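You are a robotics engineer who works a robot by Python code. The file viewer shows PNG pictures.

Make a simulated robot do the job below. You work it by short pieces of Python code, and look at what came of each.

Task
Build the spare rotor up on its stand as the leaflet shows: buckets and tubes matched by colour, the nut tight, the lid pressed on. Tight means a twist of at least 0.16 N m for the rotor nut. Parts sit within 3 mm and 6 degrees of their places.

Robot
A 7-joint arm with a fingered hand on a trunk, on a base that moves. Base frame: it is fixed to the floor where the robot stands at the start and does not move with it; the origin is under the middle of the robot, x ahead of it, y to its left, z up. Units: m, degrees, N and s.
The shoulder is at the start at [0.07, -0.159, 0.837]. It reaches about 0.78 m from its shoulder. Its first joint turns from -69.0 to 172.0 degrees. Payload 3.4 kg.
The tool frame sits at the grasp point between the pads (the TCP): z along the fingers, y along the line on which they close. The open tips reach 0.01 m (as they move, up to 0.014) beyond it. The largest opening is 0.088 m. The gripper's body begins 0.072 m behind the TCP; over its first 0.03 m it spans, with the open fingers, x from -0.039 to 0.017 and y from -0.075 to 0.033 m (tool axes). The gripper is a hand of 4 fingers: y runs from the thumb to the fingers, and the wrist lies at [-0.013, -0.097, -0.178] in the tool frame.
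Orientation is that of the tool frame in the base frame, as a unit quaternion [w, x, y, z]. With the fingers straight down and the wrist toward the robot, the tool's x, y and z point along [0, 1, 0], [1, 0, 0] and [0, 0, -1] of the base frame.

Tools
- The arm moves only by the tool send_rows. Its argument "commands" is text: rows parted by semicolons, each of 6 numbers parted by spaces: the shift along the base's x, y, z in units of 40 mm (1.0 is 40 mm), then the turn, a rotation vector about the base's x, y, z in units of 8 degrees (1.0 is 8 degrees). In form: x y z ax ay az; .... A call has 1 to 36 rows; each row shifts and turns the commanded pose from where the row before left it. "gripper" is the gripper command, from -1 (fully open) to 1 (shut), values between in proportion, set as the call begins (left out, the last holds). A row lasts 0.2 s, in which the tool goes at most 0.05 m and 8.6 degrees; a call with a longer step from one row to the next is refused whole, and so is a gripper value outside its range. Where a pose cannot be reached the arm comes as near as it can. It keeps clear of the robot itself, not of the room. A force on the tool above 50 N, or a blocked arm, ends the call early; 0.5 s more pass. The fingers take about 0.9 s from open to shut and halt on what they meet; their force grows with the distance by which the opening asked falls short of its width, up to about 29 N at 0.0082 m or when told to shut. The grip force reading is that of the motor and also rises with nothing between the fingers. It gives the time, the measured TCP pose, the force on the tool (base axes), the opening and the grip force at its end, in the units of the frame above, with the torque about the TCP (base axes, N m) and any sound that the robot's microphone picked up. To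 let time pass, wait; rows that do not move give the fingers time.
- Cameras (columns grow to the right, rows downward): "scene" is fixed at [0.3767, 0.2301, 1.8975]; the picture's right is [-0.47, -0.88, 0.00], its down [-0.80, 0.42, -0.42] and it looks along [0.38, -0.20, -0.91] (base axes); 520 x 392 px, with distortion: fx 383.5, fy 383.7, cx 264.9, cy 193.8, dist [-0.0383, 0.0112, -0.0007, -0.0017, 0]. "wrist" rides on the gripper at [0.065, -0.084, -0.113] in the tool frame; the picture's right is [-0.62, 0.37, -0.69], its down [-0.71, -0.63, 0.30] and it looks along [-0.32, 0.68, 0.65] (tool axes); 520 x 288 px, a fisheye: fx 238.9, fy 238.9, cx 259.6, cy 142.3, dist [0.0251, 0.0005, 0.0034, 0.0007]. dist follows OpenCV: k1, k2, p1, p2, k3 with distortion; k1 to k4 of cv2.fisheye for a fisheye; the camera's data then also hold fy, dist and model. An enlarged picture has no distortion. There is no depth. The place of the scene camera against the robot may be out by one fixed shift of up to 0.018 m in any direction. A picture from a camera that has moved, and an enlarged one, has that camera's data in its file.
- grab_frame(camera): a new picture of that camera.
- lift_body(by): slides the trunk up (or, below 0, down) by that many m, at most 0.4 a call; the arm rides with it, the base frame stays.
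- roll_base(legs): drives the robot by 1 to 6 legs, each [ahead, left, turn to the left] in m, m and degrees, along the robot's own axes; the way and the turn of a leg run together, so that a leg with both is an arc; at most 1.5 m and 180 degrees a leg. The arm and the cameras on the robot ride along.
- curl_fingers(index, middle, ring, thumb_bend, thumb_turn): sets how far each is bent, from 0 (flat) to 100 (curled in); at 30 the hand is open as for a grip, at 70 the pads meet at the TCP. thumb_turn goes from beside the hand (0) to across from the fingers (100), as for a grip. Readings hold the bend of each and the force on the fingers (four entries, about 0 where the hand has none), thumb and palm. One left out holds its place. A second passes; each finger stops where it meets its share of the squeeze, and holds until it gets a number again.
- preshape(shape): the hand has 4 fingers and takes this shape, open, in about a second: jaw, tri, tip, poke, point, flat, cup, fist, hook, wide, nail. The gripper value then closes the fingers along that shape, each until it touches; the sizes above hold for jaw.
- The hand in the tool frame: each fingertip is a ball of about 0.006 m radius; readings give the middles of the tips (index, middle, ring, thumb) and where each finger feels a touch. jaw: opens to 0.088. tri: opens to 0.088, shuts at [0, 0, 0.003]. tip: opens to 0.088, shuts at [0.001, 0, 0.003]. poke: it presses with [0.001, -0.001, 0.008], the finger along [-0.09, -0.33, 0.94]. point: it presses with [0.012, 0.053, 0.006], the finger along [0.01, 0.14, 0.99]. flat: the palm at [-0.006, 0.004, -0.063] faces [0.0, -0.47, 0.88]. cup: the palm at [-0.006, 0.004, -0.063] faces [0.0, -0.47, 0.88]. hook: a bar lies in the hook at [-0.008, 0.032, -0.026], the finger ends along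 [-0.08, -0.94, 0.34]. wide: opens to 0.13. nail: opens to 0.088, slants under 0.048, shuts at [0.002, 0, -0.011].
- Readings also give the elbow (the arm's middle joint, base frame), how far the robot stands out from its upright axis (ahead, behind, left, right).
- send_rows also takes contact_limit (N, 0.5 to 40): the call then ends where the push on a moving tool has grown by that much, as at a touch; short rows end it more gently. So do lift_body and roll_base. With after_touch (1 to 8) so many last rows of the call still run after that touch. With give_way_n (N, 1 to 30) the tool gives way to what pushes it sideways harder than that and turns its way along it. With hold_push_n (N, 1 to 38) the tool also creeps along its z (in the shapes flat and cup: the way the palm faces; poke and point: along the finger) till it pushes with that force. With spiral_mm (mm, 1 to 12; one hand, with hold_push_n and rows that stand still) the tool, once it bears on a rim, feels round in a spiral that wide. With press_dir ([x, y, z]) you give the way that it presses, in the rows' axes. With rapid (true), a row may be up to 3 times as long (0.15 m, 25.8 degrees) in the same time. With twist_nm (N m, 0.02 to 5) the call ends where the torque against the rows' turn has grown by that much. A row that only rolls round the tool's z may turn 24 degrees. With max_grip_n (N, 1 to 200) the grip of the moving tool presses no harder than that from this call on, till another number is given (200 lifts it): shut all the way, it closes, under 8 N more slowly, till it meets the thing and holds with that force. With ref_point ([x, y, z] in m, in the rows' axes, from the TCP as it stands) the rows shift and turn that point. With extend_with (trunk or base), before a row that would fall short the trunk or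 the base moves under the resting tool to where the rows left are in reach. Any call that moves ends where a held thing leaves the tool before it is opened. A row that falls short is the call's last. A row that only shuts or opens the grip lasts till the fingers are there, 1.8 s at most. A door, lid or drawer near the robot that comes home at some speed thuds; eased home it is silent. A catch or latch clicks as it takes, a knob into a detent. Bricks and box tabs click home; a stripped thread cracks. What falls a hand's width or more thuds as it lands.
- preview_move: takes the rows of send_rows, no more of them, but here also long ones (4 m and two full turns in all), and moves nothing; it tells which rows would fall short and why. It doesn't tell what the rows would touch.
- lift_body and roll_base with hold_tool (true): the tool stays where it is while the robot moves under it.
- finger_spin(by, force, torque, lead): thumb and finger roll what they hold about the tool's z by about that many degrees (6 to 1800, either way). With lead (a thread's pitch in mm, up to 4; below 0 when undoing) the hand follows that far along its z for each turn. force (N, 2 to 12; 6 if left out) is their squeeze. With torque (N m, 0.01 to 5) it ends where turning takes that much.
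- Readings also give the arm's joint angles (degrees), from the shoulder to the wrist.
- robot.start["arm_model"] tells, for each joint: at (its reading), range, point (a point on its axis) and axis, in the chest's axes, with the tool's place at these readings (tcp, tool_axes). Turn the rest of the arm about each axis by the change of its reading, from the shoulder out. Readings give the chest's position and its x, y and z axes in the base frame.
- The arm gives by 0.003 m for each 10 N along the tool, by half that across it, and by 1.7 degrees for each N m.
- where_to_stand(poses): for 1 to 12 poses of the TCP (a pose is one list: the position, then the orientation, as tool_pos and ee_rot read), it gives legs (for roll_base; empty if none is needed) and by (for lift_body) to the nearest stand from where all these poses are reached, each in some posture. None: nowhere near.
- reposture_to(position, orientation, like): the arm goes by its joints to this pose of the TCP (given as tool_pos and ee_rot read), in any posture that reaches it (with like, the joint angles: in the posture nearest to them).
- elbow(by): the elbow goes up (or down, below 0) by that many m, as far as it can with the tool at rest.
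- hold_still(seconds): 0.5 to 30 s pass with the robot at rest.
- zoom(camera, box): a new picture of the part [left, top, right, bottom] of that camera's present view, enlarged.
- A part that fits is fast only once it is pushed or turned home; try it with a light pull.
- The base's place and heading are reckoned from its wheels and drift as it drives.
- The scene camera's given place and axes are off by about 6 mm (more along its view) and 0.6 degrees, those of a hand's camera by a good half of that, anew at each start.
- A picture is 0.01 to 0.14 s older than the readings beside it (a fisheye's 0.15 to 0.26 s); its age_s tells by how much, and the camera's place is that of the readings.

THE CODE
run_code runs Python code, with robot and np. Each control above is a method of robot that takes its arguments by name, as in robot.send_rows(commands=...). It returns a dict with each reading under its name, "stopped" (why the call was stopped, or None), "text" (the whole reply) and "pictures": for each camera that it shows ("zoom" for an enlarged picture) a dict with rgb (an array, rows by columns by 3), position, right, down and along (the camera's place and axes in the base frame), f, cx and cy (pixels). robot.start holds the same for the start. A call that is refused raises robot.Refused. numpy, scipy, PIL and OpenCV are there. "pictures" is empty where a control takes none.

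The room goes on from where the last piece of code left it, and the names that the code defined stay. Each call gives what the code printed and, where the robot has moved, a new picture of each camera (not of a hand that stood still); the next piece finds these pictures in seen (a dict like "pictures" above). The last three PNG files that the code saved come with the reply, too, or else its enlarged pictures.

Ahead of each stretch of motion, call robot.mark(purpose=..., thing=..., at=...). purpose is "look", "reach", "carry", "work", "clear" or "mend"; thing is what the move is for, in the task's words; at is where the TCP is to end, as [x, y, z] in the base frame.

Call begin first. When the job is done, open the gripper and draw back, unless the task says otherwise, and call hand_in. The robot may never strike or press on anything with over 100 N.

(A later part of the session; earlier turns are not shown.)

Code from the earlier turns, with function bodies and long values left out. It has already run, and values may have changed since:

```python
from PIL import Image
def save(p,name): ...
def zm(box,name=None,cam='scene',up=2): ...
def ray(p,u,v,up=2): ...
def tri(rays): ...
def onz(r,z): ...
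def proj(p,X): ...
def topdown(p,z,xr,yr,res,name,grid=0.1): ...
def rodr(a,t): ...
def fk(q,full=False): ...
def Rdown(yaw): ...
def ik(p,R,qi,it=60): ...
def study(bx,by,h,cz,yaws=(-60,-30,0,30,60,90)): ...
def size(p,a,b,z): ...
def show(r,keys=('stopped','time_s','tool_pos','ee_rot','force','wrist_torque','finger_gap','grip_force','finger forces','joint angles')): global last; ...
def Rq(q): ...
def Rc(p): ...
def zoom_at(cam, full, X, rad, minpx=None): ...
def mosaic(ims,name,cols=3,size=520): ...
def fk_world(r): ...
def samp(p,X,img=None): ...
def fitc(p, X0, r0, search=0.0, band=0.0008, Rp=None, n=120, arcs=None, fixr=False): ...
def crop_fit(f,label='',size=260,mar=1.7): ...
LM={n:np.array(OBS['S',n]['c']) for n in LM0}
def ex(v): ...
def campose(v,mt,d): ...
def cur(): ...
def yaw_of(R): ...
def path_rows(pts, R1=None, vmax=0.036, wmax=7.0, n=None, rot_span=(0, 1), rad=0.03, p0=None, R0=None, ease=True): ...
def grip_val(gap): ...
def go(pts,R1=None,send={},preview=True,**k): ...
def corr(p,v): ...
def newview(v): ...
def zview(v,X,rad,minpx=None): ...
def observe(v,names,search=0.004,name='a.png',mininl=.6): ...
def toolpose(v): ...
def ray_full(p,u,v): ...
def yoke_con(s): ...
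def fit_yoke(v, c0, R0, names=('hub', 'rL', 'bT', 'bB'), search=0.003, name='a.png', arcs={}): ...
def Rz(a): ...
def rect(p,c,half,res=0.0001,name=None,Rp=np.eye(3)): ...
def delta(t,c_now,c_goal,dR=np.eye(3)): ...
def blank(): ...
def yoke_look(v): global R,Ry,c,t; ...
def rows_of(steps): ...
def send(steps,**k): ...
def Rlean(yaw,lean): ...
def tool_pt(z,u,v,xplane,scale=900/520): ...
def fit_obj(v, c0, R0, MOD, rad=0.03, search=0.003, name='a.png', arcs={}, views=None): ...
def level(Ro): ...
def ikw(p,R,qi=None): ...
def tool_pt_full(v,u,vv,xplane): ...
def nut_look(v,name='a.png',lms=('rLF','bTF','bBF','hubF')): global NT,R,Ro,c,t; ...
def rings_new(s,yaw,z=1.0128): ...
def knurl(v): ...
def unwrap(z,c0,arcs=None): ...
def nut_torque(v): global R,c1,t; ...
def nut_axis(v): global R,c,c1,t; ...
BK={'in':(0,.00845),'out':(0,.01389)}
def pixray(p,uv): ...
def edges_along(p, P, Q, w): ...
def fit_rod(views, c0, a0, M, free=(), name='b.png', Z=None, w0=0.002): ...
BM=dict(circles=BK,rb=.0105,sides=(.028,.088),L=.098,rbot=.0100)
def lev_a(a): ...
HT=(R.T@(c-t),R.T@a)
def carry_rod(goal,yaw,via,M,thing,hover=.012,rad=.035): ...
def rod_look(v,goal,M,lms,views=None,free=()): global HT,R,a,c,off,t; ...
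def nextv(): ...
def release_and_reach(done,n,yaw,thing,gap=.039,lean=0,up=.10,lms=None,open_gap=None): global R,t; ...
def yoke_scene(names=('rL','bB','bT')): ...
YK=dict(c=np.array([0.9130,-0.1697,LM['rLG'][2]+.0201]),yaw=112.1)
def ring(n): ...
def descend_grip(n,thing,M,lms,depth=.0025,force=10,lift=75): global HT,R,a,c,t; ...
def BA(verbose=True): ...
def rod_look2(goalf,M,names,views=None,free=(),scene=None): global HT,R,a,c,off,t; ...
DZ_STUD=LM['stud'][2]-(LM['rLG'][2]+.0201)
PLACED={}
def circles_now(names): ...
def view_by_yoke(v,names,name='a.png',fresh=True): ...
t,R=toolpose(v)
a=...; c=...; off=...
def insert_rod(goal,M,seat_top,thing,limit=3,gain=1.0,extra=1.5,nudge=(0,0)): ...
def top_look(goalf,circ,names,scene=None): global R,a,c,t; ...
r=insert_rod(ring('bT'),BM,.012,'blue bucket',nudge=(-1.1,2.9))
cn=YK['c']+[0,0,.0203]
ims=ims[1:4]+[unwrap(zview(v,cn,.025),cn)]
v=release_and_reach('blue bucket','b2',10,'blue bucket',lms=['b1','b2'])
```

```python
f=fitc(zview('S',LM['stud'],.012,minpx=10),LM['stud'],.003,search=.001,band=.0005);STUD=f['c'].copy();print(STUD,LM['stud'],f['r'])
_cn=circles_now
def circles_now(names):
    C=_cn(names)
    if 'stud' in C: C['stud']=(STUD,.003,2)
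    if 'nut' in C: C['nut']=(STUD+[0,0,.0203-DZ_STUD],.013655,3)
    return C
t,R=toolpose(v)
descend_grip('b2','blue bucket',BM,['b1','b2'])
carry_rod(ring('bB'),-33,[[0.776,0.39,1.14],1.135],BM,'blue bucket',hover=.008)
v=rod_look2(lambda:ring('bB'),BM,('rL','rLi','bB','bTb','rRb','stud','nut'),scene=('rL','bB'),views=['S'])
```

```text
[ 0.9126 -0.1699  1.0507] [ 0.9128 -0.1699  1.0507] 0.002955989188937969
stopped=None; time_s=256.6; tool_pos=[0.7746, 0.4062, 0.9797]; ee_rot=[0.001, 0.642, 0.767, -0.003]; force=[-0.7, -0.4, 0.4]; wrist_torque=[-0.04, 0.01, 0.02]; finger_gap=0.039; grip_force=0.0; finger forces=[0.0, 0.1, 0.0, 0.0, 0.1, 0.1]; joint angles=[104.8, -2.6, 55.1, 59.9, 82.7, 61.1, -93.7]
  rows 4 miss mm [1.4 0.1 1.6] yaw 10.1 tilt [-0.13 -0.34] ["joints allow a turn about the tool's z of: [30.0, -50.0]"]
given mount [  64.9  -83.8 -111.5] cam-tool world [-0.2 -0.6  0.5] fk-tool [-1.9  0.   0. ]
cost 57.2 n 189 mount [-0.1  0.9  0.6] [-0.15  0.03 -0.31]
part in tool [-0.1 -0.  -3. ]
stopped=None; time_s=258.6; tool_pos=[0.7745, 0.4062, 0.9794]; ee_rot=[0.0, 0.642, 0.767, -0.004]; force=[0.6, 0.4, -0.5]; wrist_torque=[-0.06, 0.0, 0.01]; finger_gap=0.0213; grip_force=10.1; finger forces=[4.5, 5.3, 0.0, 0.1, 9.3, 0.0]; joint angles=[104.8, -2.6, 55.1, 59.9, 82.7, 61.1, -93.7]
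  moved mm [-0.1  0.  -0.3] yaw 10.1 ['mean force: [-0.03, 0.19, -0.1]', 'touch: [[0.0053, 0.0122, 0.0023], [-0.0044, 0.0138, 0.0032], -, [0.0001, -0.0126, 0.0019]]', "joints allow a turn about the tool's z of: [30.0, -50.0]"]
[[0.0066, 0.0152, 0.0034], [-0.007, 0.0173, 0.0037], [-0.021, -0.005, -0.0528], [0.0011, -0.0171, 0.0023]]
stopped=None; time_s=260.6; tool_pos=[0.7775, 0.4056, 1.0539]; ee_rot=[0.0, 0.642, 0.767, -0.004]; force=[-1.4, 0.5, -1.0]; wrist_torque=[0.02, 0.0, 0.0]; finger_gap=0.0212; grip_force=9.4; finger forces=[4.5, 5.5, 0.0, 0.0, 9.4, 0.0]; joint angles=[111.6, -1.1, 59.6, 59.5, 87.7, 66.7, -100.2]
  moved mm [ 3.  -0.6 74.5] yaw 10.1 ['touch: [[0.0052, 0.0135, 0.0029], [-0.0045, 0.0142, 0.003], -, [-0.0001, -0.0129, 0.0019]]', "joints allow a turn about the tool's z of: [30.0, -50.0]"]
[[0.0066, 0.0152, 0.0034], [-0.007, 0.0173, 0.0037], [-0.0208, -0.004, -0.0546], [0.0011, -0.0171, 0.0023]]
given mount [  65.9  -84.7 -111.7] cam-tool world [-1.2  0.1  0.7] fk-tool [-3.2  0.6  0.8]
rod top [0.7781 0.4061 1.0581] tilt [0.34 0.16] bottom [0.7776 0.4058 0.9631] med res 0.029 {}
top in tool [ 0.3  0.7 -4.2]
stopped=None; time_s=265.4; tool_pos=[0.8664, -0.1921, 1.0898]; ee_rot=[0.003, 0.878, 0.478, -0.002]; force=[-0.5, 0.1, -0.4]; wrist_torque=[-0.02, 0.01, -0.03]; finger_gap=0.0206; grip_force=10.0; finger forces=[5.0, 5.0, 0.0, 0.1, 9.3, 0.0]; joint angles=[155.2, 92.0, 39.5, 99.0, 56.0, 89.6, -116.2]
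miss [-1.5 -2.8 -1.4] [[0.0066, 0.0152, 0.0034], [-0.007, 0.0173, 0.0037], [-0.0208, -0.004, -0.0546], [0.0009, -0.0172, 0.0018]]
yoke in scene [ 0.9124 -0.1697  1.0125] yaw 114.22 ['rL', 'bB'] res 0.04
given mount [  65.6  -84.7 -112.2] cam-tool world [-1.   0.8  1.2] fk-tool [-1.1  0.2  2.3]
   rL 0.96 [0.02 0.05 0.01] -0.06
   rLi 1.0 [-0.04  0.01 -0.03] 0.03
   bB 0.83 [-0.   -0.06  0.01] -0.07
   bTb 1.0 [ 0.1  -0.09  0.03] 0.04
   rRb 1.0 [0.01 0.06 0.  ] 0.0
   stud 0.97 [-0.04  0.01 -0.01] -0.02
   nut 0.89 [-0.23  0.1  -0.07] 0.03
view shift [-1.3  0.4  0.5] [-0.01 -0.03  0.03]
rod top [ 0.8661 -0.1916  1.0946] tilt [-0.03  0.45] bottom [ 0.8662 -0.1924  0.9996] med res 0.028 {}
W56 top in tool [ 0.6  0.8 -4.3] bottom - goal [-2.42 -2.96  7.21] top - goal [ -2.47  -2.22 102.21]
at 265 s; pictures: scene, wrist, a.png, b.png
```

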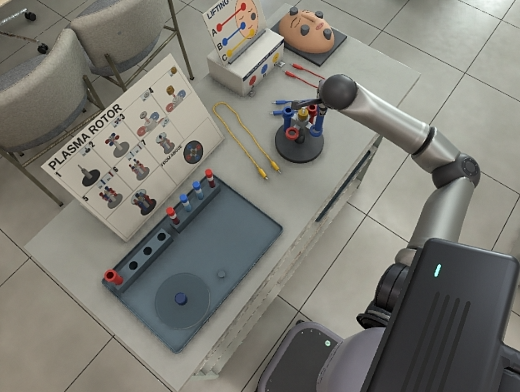

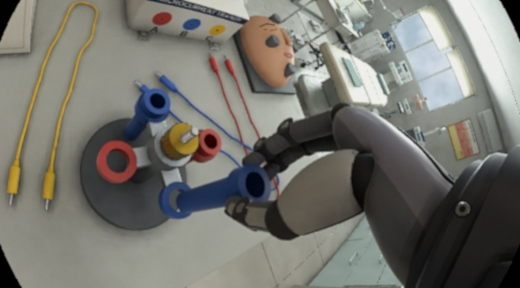

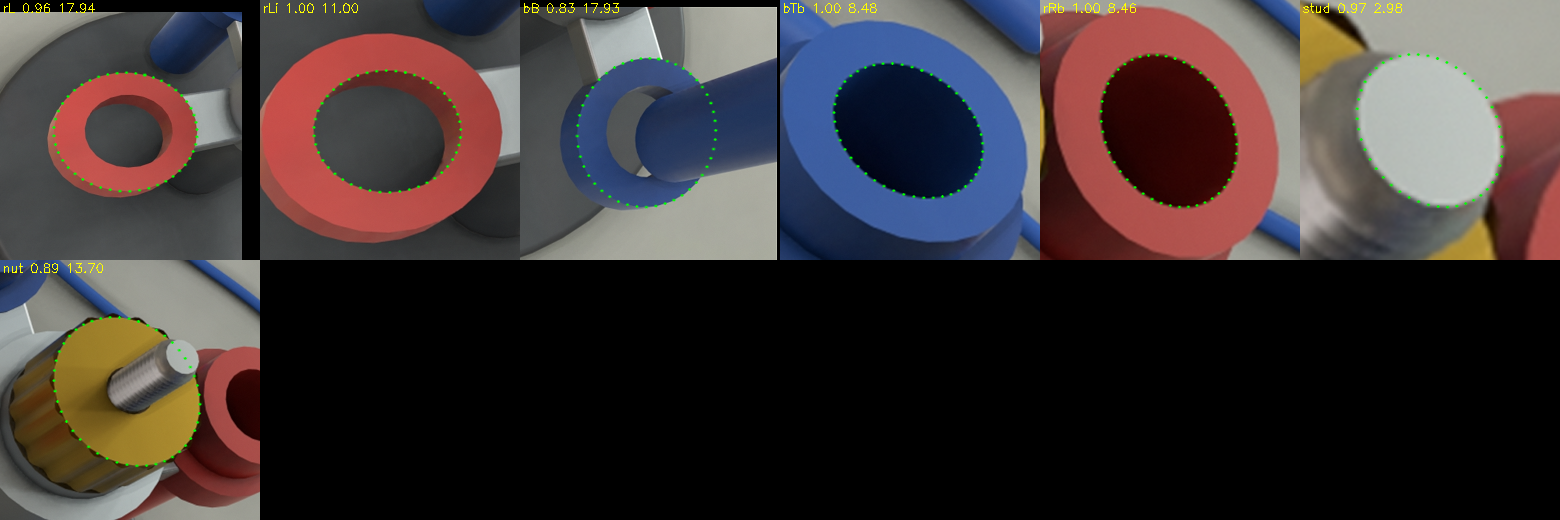

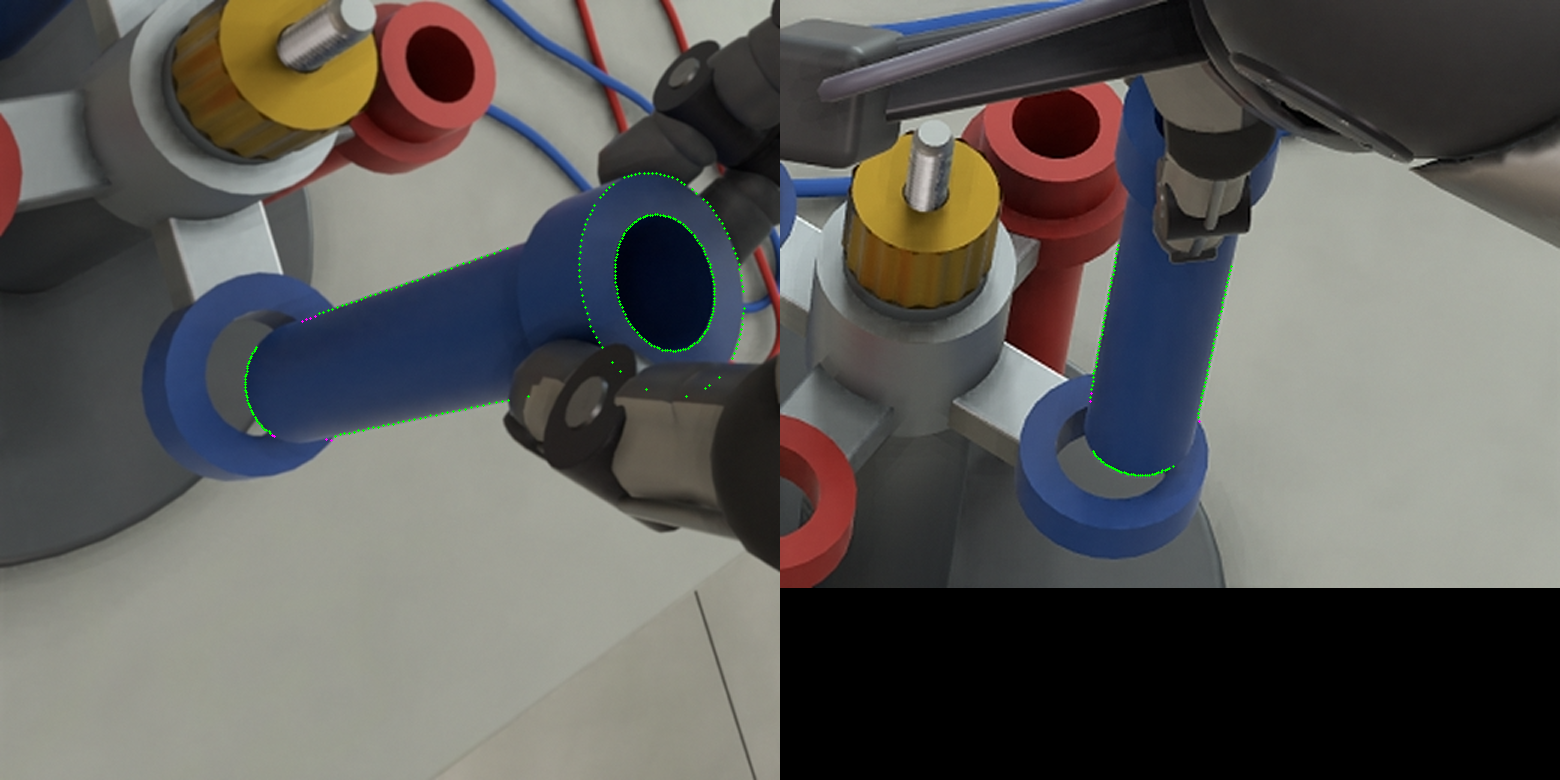

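```python
def fine(thing,dz=3.5,gain=.9):
    ob=off*1e3;d=np.array([-gain*ob[0],-gain*ob[1],-(ob[2]-dz)])
    robot.mark(purpose='carry',thing=thing,at=(cur()[0]+d/1e3).round(4).tolist())
    return send([d/2,d/2,(0,0,0)])
fine('blue bucket')
v=rod_look2(lambda:ring('bB'),BM,('rL','bB','bTb','rRb','stud'),views=['S'])
```

```text
stopped=None; time_s=266.3; tool_pos=[0.8681, -0.1879, 1.0871]; ee_rot=[0.003, 0.878, 0.478, -0.002]; force=[0.8, -0.2, 0.1]; wrist_torque=[0.03, 0.0, 0.01]; finger_gap=0.0206; grip_force=9.5; finger forces=[5.0, 5.0, 0.0, 0.1, 9.3, 0.0]; joint angles=[154.5, 90.9, 38.8, 98.5, 56.6, 88.5, -115.2]
  moved mm [ 1.7  4.2 -2.7] yaw -32.9 ['touch: [[0.0057, 0.0122, 0.0031], [-0.0048, 0.0129, 0.0031], -, [0.0011, -0.013, 0.0032]]', "joints allow a turn about the tool's z of: [110.0, -40.0]"]
given mount [  66.5  -82.5 -112.4] cam-tool world [1.4 0.3 1.4] fk-tool [ 0.1 -1.1  2.1]
   rL 0.97 [0.01 0.04 0.01] -0.06
   bB 0.87 [ 0.   -0.03  0.01] -0.08
   bTb 1.0 [ 0.06 -0.04  0.02] 0.04
   rRb 1.0 [-0.05  0.06 -0.01] 0.01
   stud 1.0 [-0.1  -0.01 -0.03] -0.02
view shift [-0.8 -1.2 -0. ] [-0.01  0.02  0.04]
rod top [ 0.8682 -0.1889  1.0916] tilt [-0.06  0.48] bottom [ 0.8683 -0.1897  0.9966] med res 0.05 {}
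W57 top in tool [ 0.7  0.6 -4.5] bottom - goal [-0.28 -0.24  4.23] top - goal [-0.38  0.56 99.23]
at 266 s; pictures: scene, wrist, a.png, b.png
```

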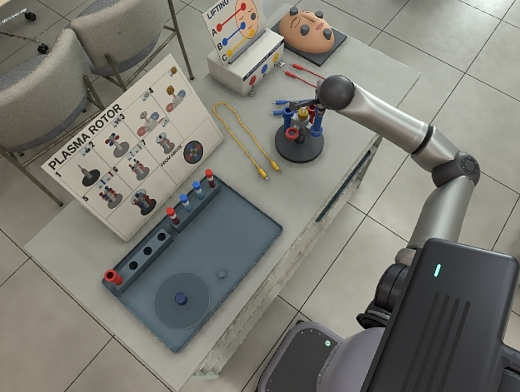

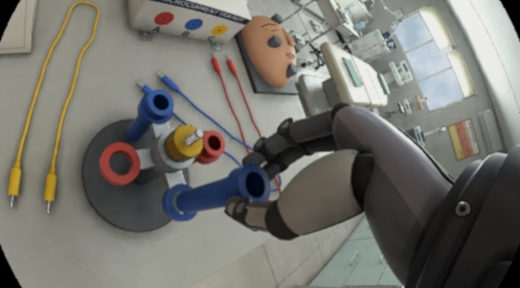

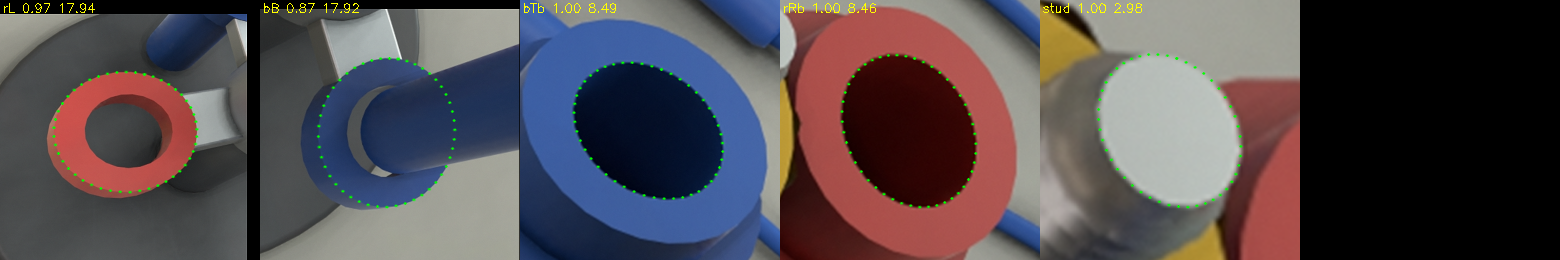

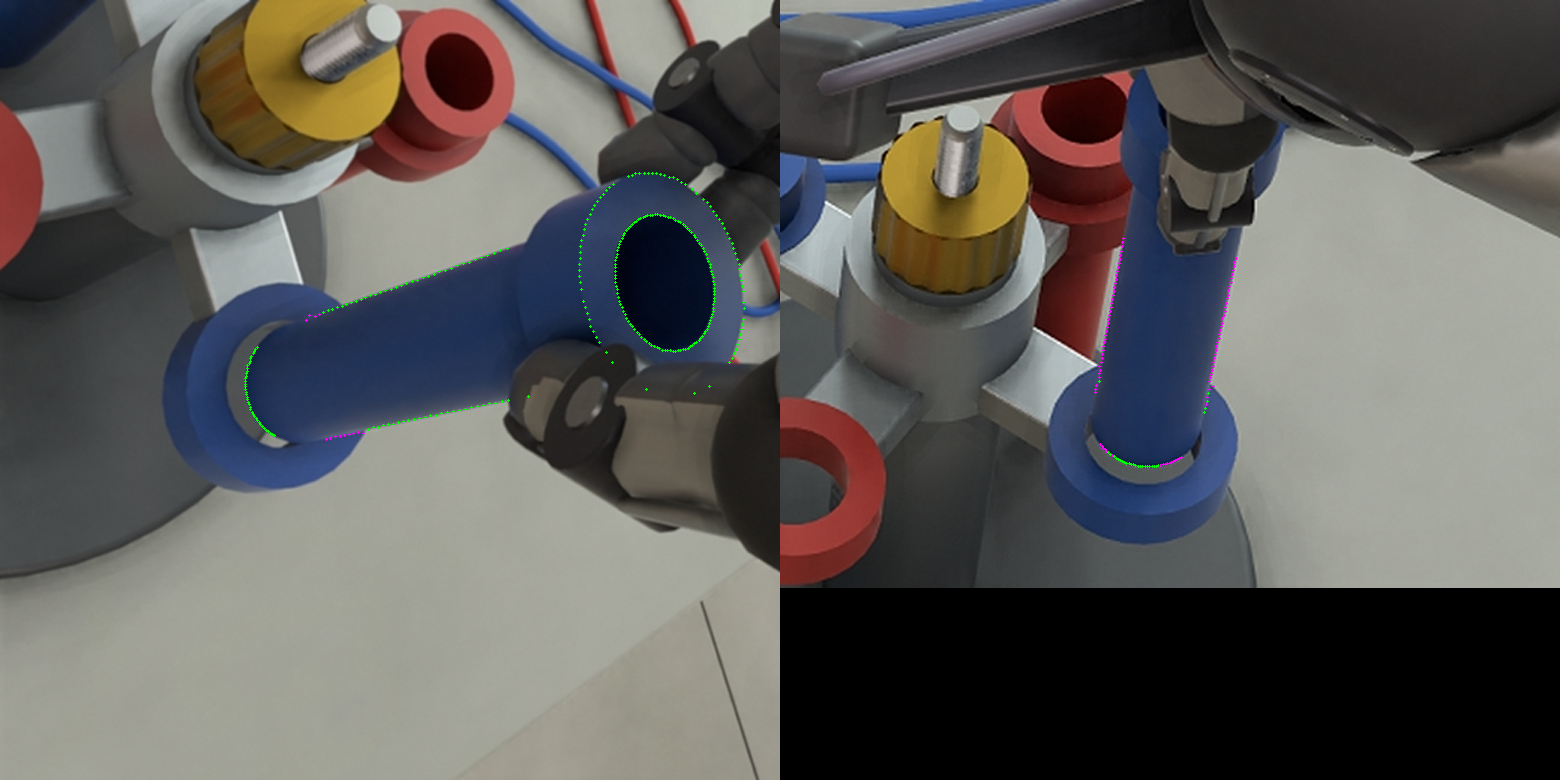

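```python
r=insert_rod(ring('bB'),BM,.012,'blue bucket',gain=.7);print(r['fingertips'])
v=top_look(lambda:ring('bB'),BK,('rL','rLi','stud','nut','bTb'))
```

```text
stopped=None; time_s=270.8; tool_pos=[0.8677, -0.1881, 1.0016]; ee_rot=[0.004, 0.878, 0.478, -0.001]; force=[0.4, -0.7, 2.3]; wrist_torque=[-0.01, -0.04, 0.0]; finger_gap=0.0185; grip_force=10.0; finger forces=[6.3, 6.1, 0.0, 0.1, 9.3, 0.1]; joint angles=[148.2, 94.2, 31.8, 100.3, 51.0, 78.0, -108.0]
  moved mm [ -0.4  -0.2 -85.5] yaw -32.9 ['touch: [[0.0059, 0.0135, 0.0049], [-0.006, 0.0133, 0.004], -, [0.0, -0.0133, 0.003]]', "joints allow a turn about the tool's z of: [120.0, -40.0]"]
[[0.0066, 0.0152, 0.0034], [-0.0069, 0.0153, 0.0032], [-0.0208, -0.004, -0.0546], [-0.0005, -0.0165, 0.0035]]
given mount [  66.3  -83.4 -112. ] cam-tool world [0.5 0.7 1. ] fk-tool [-0.2 -0.6  1.3]
   rL 0.98 [0.01 0.02 0.01] -0.06
   rLi 0.99 [-0.02  0.01 -0.01] 0.03
   stud 0.98 [ 0.06 -0.15 -0.05] -0.02
   nut 0.86 [-0.2  -0.01 -0.  ] 0.05
   bTb 1.0 [0.04 0.01 0.01] 0.06
view shift [-0.1 -0.3  1.7] [-0.02  0.03  0.33]
object [ 0.8682 -0.1882  1.0073] tilt [-1.37 -0.17] med res 0.028 {('W58', 'in'): np.float64(8.44), ('W58', 'out'): np.float64(13.9)}
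W58 top in tool [ 0.5  0.5 -4. ] top - goal [-0.39  1.24 14.96]
at 271 s; pictures: scene, wrist, a.png, b.png
```

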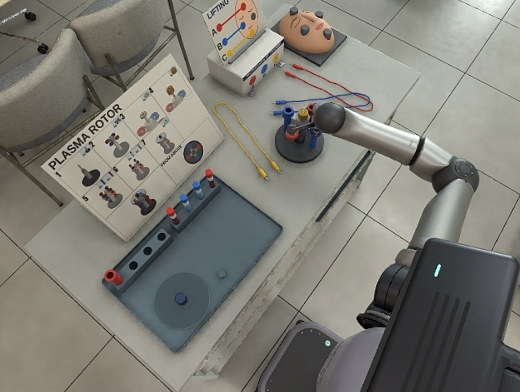

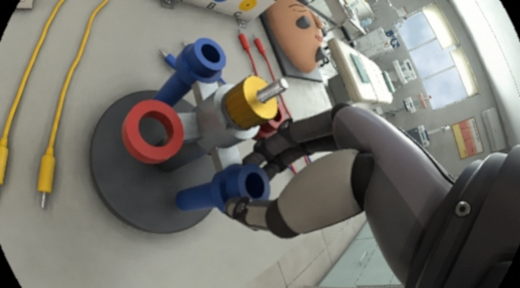

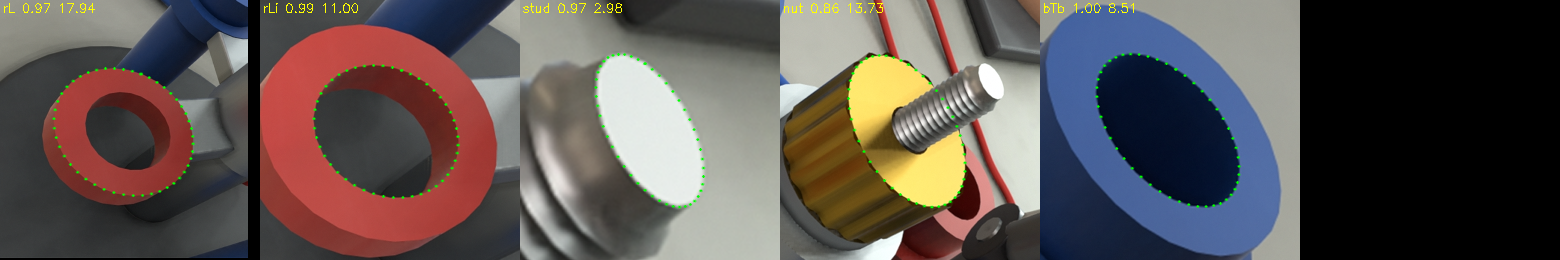

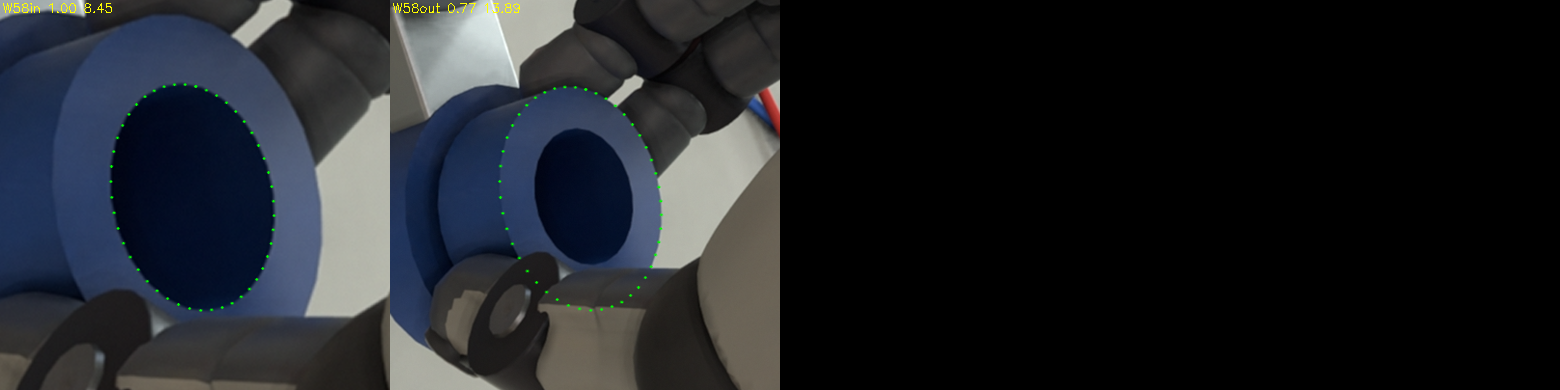

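```python
Cc=np.array(last['chest axes']).T;cp=np.array(last['chest position'])
for y in (22,30,38):
    for z_ in (0.98,1.14): print(y,z_,*ikw([*LM['b1'][:2],z_],Rlean(y,-8),[105,-5,55,60,85,60,-100]))
for y in (-5,0,5):
    for z_ in (1.0,1.135): print(y,z_,*ikw([*ring('rL')[:2],z_],Rlean(y,-8),[140,80,40,80,75,60,-150]))
```

```text
22 0.98 [  92.5852  -12.6604   71.8408   39.8403   68.834    68.0627 -115.7904] 3.2064463515580513e-16
22 1.14 [ 108.3244  -17.3847   76.1155   27.8617   82.1012   78.1067 -130.9746] 1.939980750328599e-12
30 0.98 [  94.2183   -8.6836   70.4502   46.2616   70.54     63.1505 -120.1094] 2.5813499503121163e-16
30 1.14 [ 109.5674  -11.6792   76.2499   37.2144   83.7531   74.0224 -134.2633] 5.465120126220197e-16
38 0.98 [  95.5774   -5.5775   69.0408   50.6638   72.9031   57.8665 -125.8862] 1.652088222470137e-16
38 1.14 [ 109.9639   -7.653    76.908    42.7612   85.3168   70.0637 -139.8628] 4.737808816662934e-16
-5 1.0 [ 116.5453   83.8081   57.9053   97.1508   58.1071   64.7153 -128.1352] 3.591471943761577e-16
-5 1.135 [ 125.1221   80.454    71.2097   92.5665   65.9943   82.8453 -140.4149] 1.9762368064099652e-16
0 1.0 [ 115.8791   85.248    59.1059   97.2311   59.6275   61.9816 -134.2473] 2.1820903524992018e-16
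0 1.135 [ 124.3308   81.7026   72.6617   92.6478   67.6908   80.7194 -145.9218] 1.829605880240149e-16
5 1.0 [ 115.1997   86.4977   60.2388   97.0436   61.7526   59.3139 -140.7168] 3.493921214408324e-16
5 1.135 [ 123.6557   82.7818   73.8885   92.4587   69.7816   78.6819 -151.6202] 2.9047689658082184e-16
at 271 s; pictures: none, as the robot has not moved
```

```python
v=release_and_reach('blue bucket','b1',28,'red bucket',lean=-8,lms=['b1'])
def placed_scene(names):
    for n in names:
        X=ring(n)+[0,0,.012];f=fitc(zview('S',X,.022),X,.00845,search=.002);PLACED[n+'b']=f['c']-ring(n);print(n,(PLACED[n+'b']*1e3).round(2),round(f['r']*1e3,2),f['inl'])
yoke_scene(('rL','bB'));placed_scene(('rR','bT','bB'))
zm([268,95,340,165],'b.png')
```

```text
stopped=None; time_s=272.3; tool_pos=[0.868, -0.1881, 0.9985]; ee_rot=[0.003, 0.878, 0.478, -0.002]; force=[-0.7, 0.4, -0.2]; wrist_torque=[0.01, 0.0, -0.01]; finger_gap=0.0393; grip_force=0.1; finger forces=[0.1, 0.0, 0.1, 0.0, 0.0, 0.0]; joint angles=[148.0, 94.2, 31.6, 100.3, 51.0, 77.8, -107.7]
  moved mm [ 0.3  0.  -3.1] yaw -32.9 ['mean force: [-0.12, -0.05, 1.38]', "joints allow a turn about the tool's z of: [120.0, -40.0]"]
stopped=None; time_s=277.3; tool_pos=[0.7554, 0.4527, 1.0063]; ee_rot=[0.058, 0.516, 0.854, -0.034]; force=[-0.2, -0.4, 0.1]; wrist_torque=[0.0, -0.02, 0.01]; finger_gap=0.0397; grip_force=0.0; finger forces=[0.1, 0.0, 0.0, 0.0, 0.0, 0.0]; joint angles=[102.2, -10.1, 61.6, 47.6, 82.8, 62.1, -118.0]
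miss [-0.5  0.4  2.1] [[0.007, 0.0262, 0.0036], [-0.007, 0.026, 0.0034], [-0.0208, -0.0065, -0.0471], [-0.0004, -0.026, 0.0028]]
given mount [  65.6  -82.3 -111.5] cam-tool world [1.  0.7 0.4] fk-tool [-0.6  1.2 -1. ]
cost 57.3 n 190 mount [-0.1  0.9  0.7] [-0.14  0.03 -0.31]
W59 seen ['b1'] part in tool [ 2.9  0.3 23.7] view [-0.  -0.3 -0.2]
yoke in scene [ 0.9126 -0.1701  1.0125] yaw 116.11 ['rL', 'bB'] res 0.02
rR [ 0.04 -0.74 12.  ] 8.48 1.0
bT [ 0.83 -0.19 12.  ] 8.47 1.0
bB [-0.19 -0.52 12.  ] 8.48 1.0
at 277 s; pictures: scene, wrist, a.png, b.png
```

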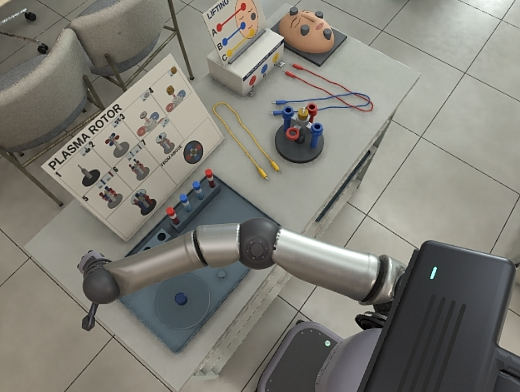

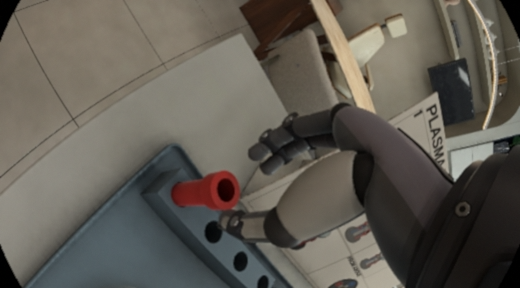

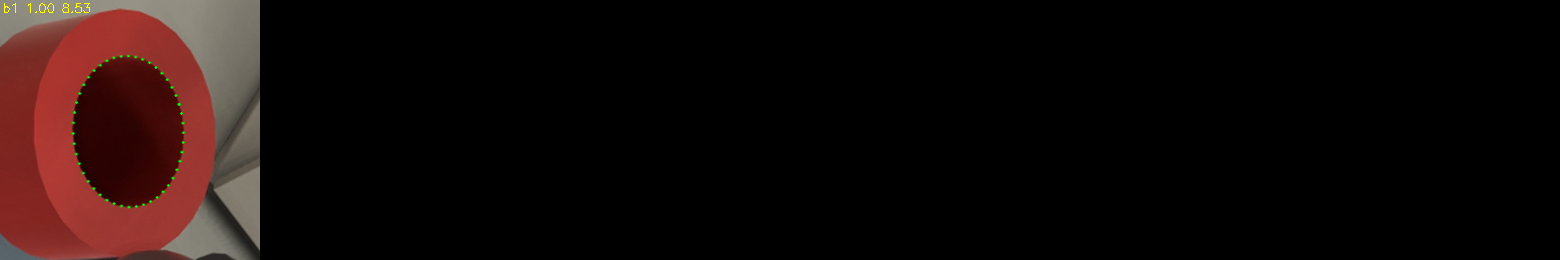

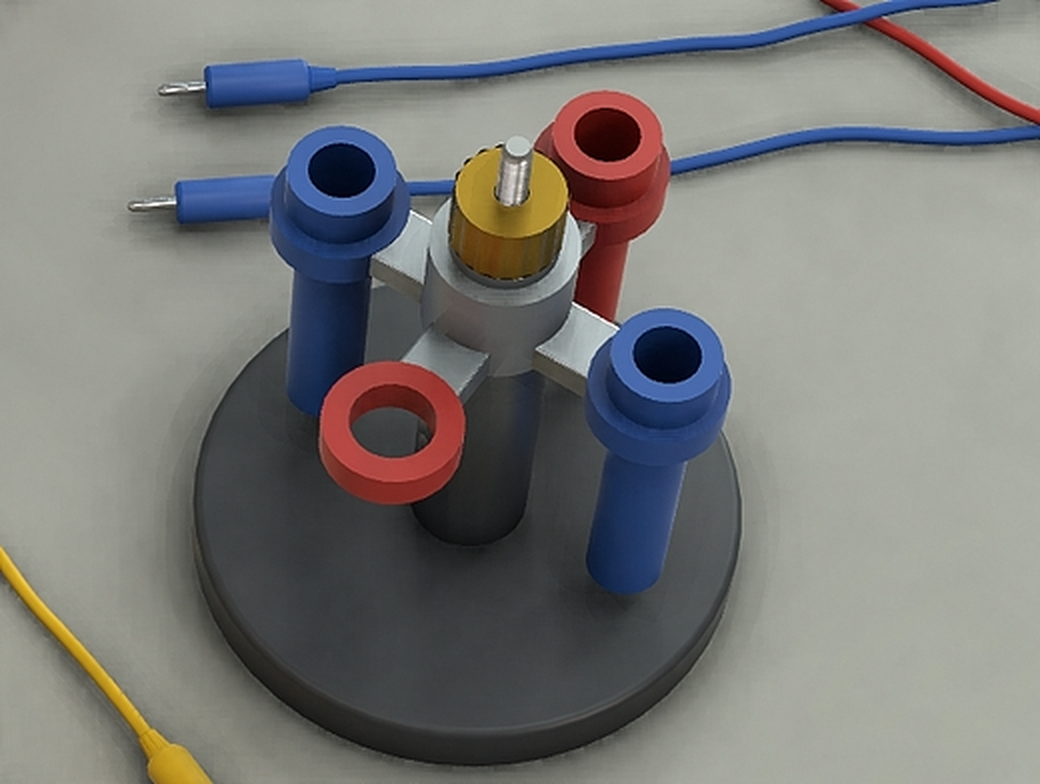

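```python
def part_in_view(v,X,circ,search=.003,name=None):
    z=zview(v,X,max(m[1] for m in circ.values())*1.3+.007);o=z['position'];est=[];ims=[]
    for n,(h,r_) in circ.items():
        f=fitc(z,np.array(X)+[0,0,h],r_,search=search,band=.0006)
        if f and f['inl']>.55:
            f=fitc(z,o+(f['c']-o)*r_/f['r'],r_,band=.0004);est.append((o+(f['c']-o)*r_/f['r']-[0,0,h],r_**2*f['inl']));ims.append(crop_fit(f,n))
    if name: mosaic(ims,name,4,300)
    return sum(e*w for e,w in est)/sum(w for e,w in est)
def descend_grip2(v,n,thing,M,depth=.002,force=10,lift=75,circ=None,cx=0.0):
    global t,R,c,a,HT
    circ=circ or M['circles'];t,R=toolpose(v);X=part_in_view(v,LM[n],circ);print('part in tool',(R.T@(X-t)*1e3).round(1))
    want=np.array([cx,0.0,-depth]);tgt=cur()[0]+(X-R@want)-t
    robot.mark(purpose='reach',thing=thing,at=tgt.round(4).tolist())
    r=go([tgt],None,n=4,send=dict(contact_limit=4))
    v=nextv();newview(v);t,R=toolpose(v);X=part_in_view(v,t+R@want,circ,name='a.png');e=R.T@(X-t)*1e3;print('part in tool',e.round(1))
    assert r['stopped'] is None and np.abs(e[:2]).max()<2.8
    dd=R@(e-want*1e3);dd=np.where(np.abs(dd)>.7,dd*.8,0)
    r=send([dd,(0,0,0),(0,0,0),(0,0,0)],gripper=1,max_grip_n=force);print(r['fingertips'])
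    assert r['grip_force']>1
    robot.mark(purpose='carry',thing=thing,at=(cur()[0]+[0,0,lift/1e3]).round(4).tolist())
    r=send([(0,0,lift*k/75) for k in (6,12,16,18,15,8,0)]);print(r['fingertips'])
    v=nextv();newview(v);t,R=toolpose(v)
    c,a,_=fit_rod([v],t+R@want,np.array([0,0,1.]),M);HT=(R.T@(c-t),R.T@a);print('top in tool',(HT[0]*1e3).round(1));return v
descend_grip2(v,'b1','red bucket',BM,depth=.0015)
carry_rod(ring('rL'),0,[[0.758,0.435,1.135],1.13],BM,'red bucket',hover=.008)
v=rod_look2(lambda:ring('rL'),BM,('rL','bTb','bBb','rRb','stud','nut'),views=['S'])
```

```text
part in tool [ 3.1  0.  23.3]
stopped=None; time_s=278.8; tool_pos=[0.7551, 0.4532, 0.9812]; ee_rot=[0.058, 0.516, 0.854, -0.034]; force=[-0.1, 0.8, 0.2]; wrist_torque=[0.04, 0.01, 0.03]; finger_gap=0.0397; grip_force=0.2; finger forces=[0.1, 0.0, 0.0, 0.0, 0.0, 0.1]; joint angles=[99.4, -11.0, 60.1, 46.2, 81.4, 60.2, -116.7]
  rows 4 miss mm [-0.5  0.7 -0.1] yaw 27.7 tilt [ 3.67 -6.76] ["joints allow a turn about the tool's z of: [20.0, -40.0]"]
given mount [  65.5  -81.6 -111.2] cam-tool world [1.7 0.9 0.2] fk-tool [ 0.7  1.8 -0.9]
part in tool [-0.6 -0.4  0.2]
stopped=None; time_s=280.1; tool_pos=[0.7555, 0.4527, 0.9792]; ee_rot=[0.058, 0.516, 0.854, -0.034]; force=[0.8, -0.2, 0.1]; wrist_torque=[0.0, 0.0, -0.01]; finger_gap=0.023; grip_force=10.0; finger forces=[4.7, 4.5, 0.0, 0.0, 8.8, 0.0]; joint angles=[99.4, -10.7, 59.9, 46.9, 81.2, 59.9, -116.2]
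  moved mm [ 0.4 -0.5 -2. ] yaw 27.7 ['mean force: [-0.33, 0.06, 0.22]', 'touch: [[0.0066, 0.0131, 0.0034], [-0.0055, 0.0137, 0.0032], -, [-0.0001, -0.0121, 0.0023]]', "joints allow a turn about the tool's z of: [20.0, -40.0]"]
[[0.0069, 0.0173, 0.0033], [-0.007, 0.0157, 0.0029], [-0.0215, -0.0053, -0.0494], [0.0, -0.0164, 0.0015]]
stopped=None; time_s=282.0; tool_pos=[0.756, 0.4528, 1.054]; ee_rot=[0.057, 0.517, 0.853, -0.034]; force=[-0.5, -0.1, -0.6]; wrist_torque=[0.01, 0.0, 0.02]; finger_gap=0.0218; grip_force=9.5; finger forces=[4.6, 4.3, 0.1, 0.0, 8.6, 0.0]; joint angles=[106.4, -9.8, 64.6, 46.5, 85.7, 65.8, -122.0]
  moved mm [ 0.5  0.1 74.8] yaw 27.6 ['touch: [[0.0042, 0.0125, 0.0024], [-0.0055, 0.0125, 0.0031], -, [0.0013, -0.014, 0.0016]]', "joints allow a turn about the tool's z of: [20.0, -30.0]"]
[[0.0069, 0.0173, 0.0033], [-0.0087, 0.0158, 0.0034], [-0.0211, -0.0044, -0.0556], [0.0, -0.0185, 0.0022]]
given mount [  65.2  -82.9 -111.2] cam-tool world [ 0.7 -0.   0.2] fk-tool [-0.6  1.4 -1.4]
rod top [0.7561 0.4538 1.058 ] tilt [0.67 1.37] bottom [0.7549 0.4516 0.963 ] med res 0.041 {}
top in tool [ 0.4  0.5 -4.1]
stopped=None; time_s=286.5; tool_pos=[0.8902, -0.1292, 1.0925]; ee_rot=[0.051, 0.704, 0.707, -0.036]; force=[-0.1, 0.4, 0.3]; wrist_torque=[0.0, 0.0, 0.0]; finger_gap=0.0206; grip_force=10.2; finger forces=[4.4, 4.4, 0.0, 0.0, 8.3, 0.0]; joint angles=[143.8, 85.0, 46.5, 97.1, 66.7, 73.0, -142.3]
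miss [-0.8 -1.4  1.1] [[0.0071, 0.0161, 0.0033], [-0.0076, 0.0151, 0.0035], [-0.0207, -0.0033, -0.0556], [0.0, -0.0185, 0.0022]]
given mount [  65.7  -83.1 -111.8] cam-tool world [0.4 0.3 0.8] fk-tool [-1.5  0.6  1.2]
   rL 0.83 [-0.04  0.01 -0.02] -0.03
   bTb 1.0 [0.07 0.01 0.01] 0.02
   bBb 1.0 [ 0.03 -0.03  0.02] 0.04
view shift [-0.1 -0.5  1.9] [-0.02 -0.02  0.09]
rod top [ 0.8899 -0.129   1.0989] tilt [-0.37  0.67] bottom [ 0.8905 -0.1301  1.0039] med res 0.043 {}
W62 top in tool [ 0.2 -0.1 -4.6] bottom - goal [-0.98 -3.07 11.59] top - goal [ -1.59  -1.96 106.58]
at 287 s; pictures: scene, wrist, a.png, b.png
```

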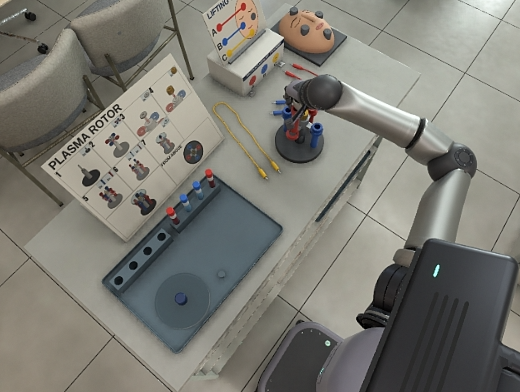

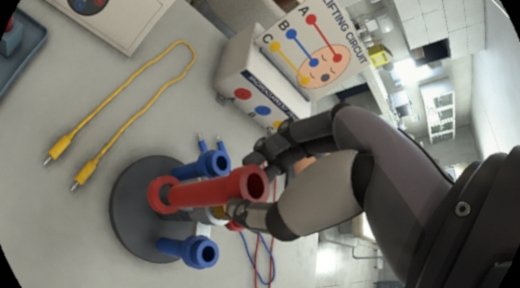

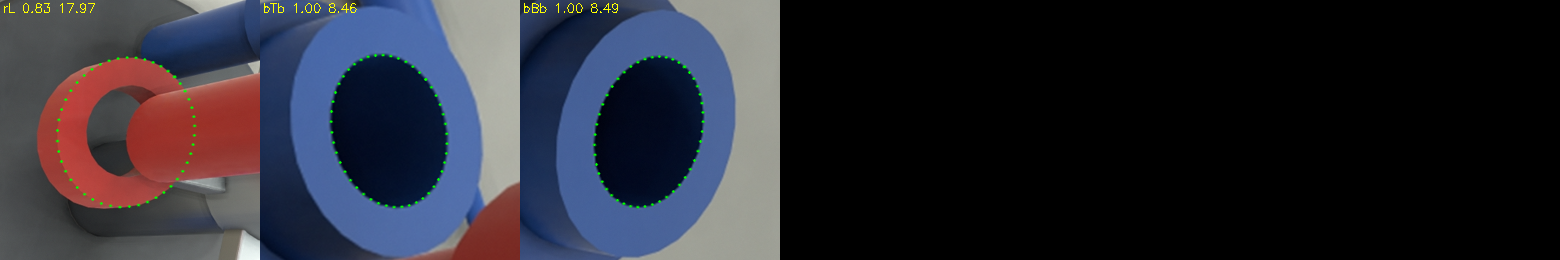

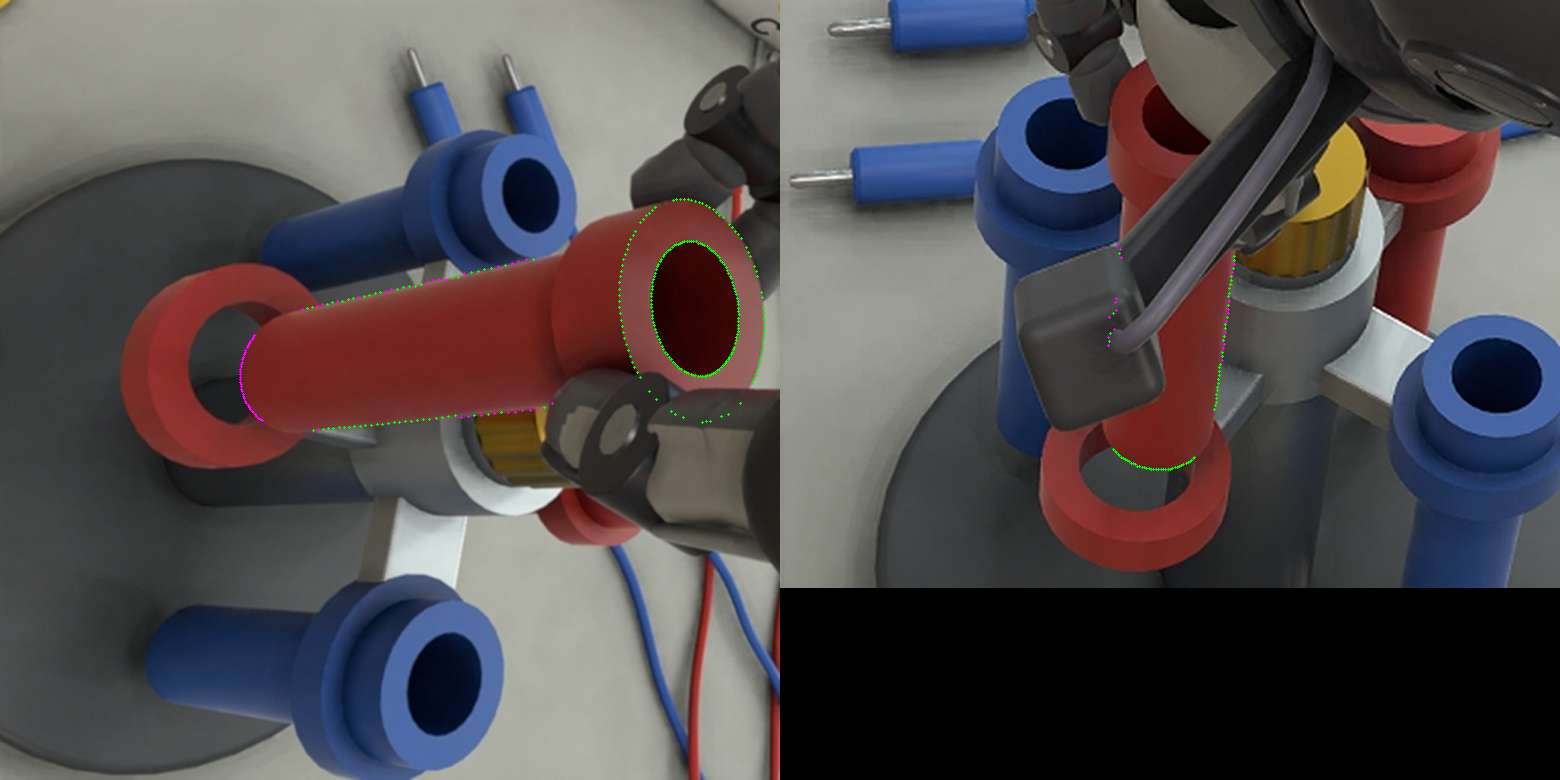

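```python
fine('red bucket',gain=.85)
v=rod_look2(lambda:ring('rL'),BM,('rL','bTb','bBb'),views=['S'])
```

```text
stopped=None; time_s=287.4; tool_pos=[0.8907, -0.1278, 1.0839]; ee_rot=[0.049, 0.703, 0.708, -0.036]; force=[0.3, -0.8, -0.4]; wrist_torque=[0.02, 0.02, 0.01]; finger_gap=0.0212; grip_force=10.0; finger forces=[4.8, 5.6, 0.0, 0.1, 9.0, 0.0]; joint angles=[142.9, 84.9, 45.8, 97.4, 66.2, 71.8, -141.2]
  moved mm [ 0.5  1.4 -8.6] yaw 0.5 ['touch: [[0.0055, 0.0131, 0.0027], [-0.0062, 0.0121, 0.0028], -, [-0.0008, -0.0139, 0.0021]]', "joints allow a turn about the tool's z of: [130.0, -20.0]"]
given mount [  68.5  -83.4 -112.6] cam-tool world [0.1 3.1 1.2] fk-tool [-1.3  1.5  0.9]
   rL 0.82 [-0.04  0.03 -0.02] -0.05
   bTb 0.9 [0.11 0.01 0.01] -0.01
   bBb 1.0 [-0.02 -0.07  0.03] 0.03
view shift [-0.   0.3  1.4] [ 0.   -0.05 -0.06]
rod top [ 0.8908 -0.127   1.0894] tilt [-0.31  0.86] bottom [ 0.8914 -0.1284  0.9944] med res 0.046 {}
W63 top in tool [-0.   0.3 -4.1] bottom - goal [-0.09 -1.42  2.02] top - goal [-0.6   0.   97.01]
at 287 s; pictures: scene, wrist, a.png, b.png
```

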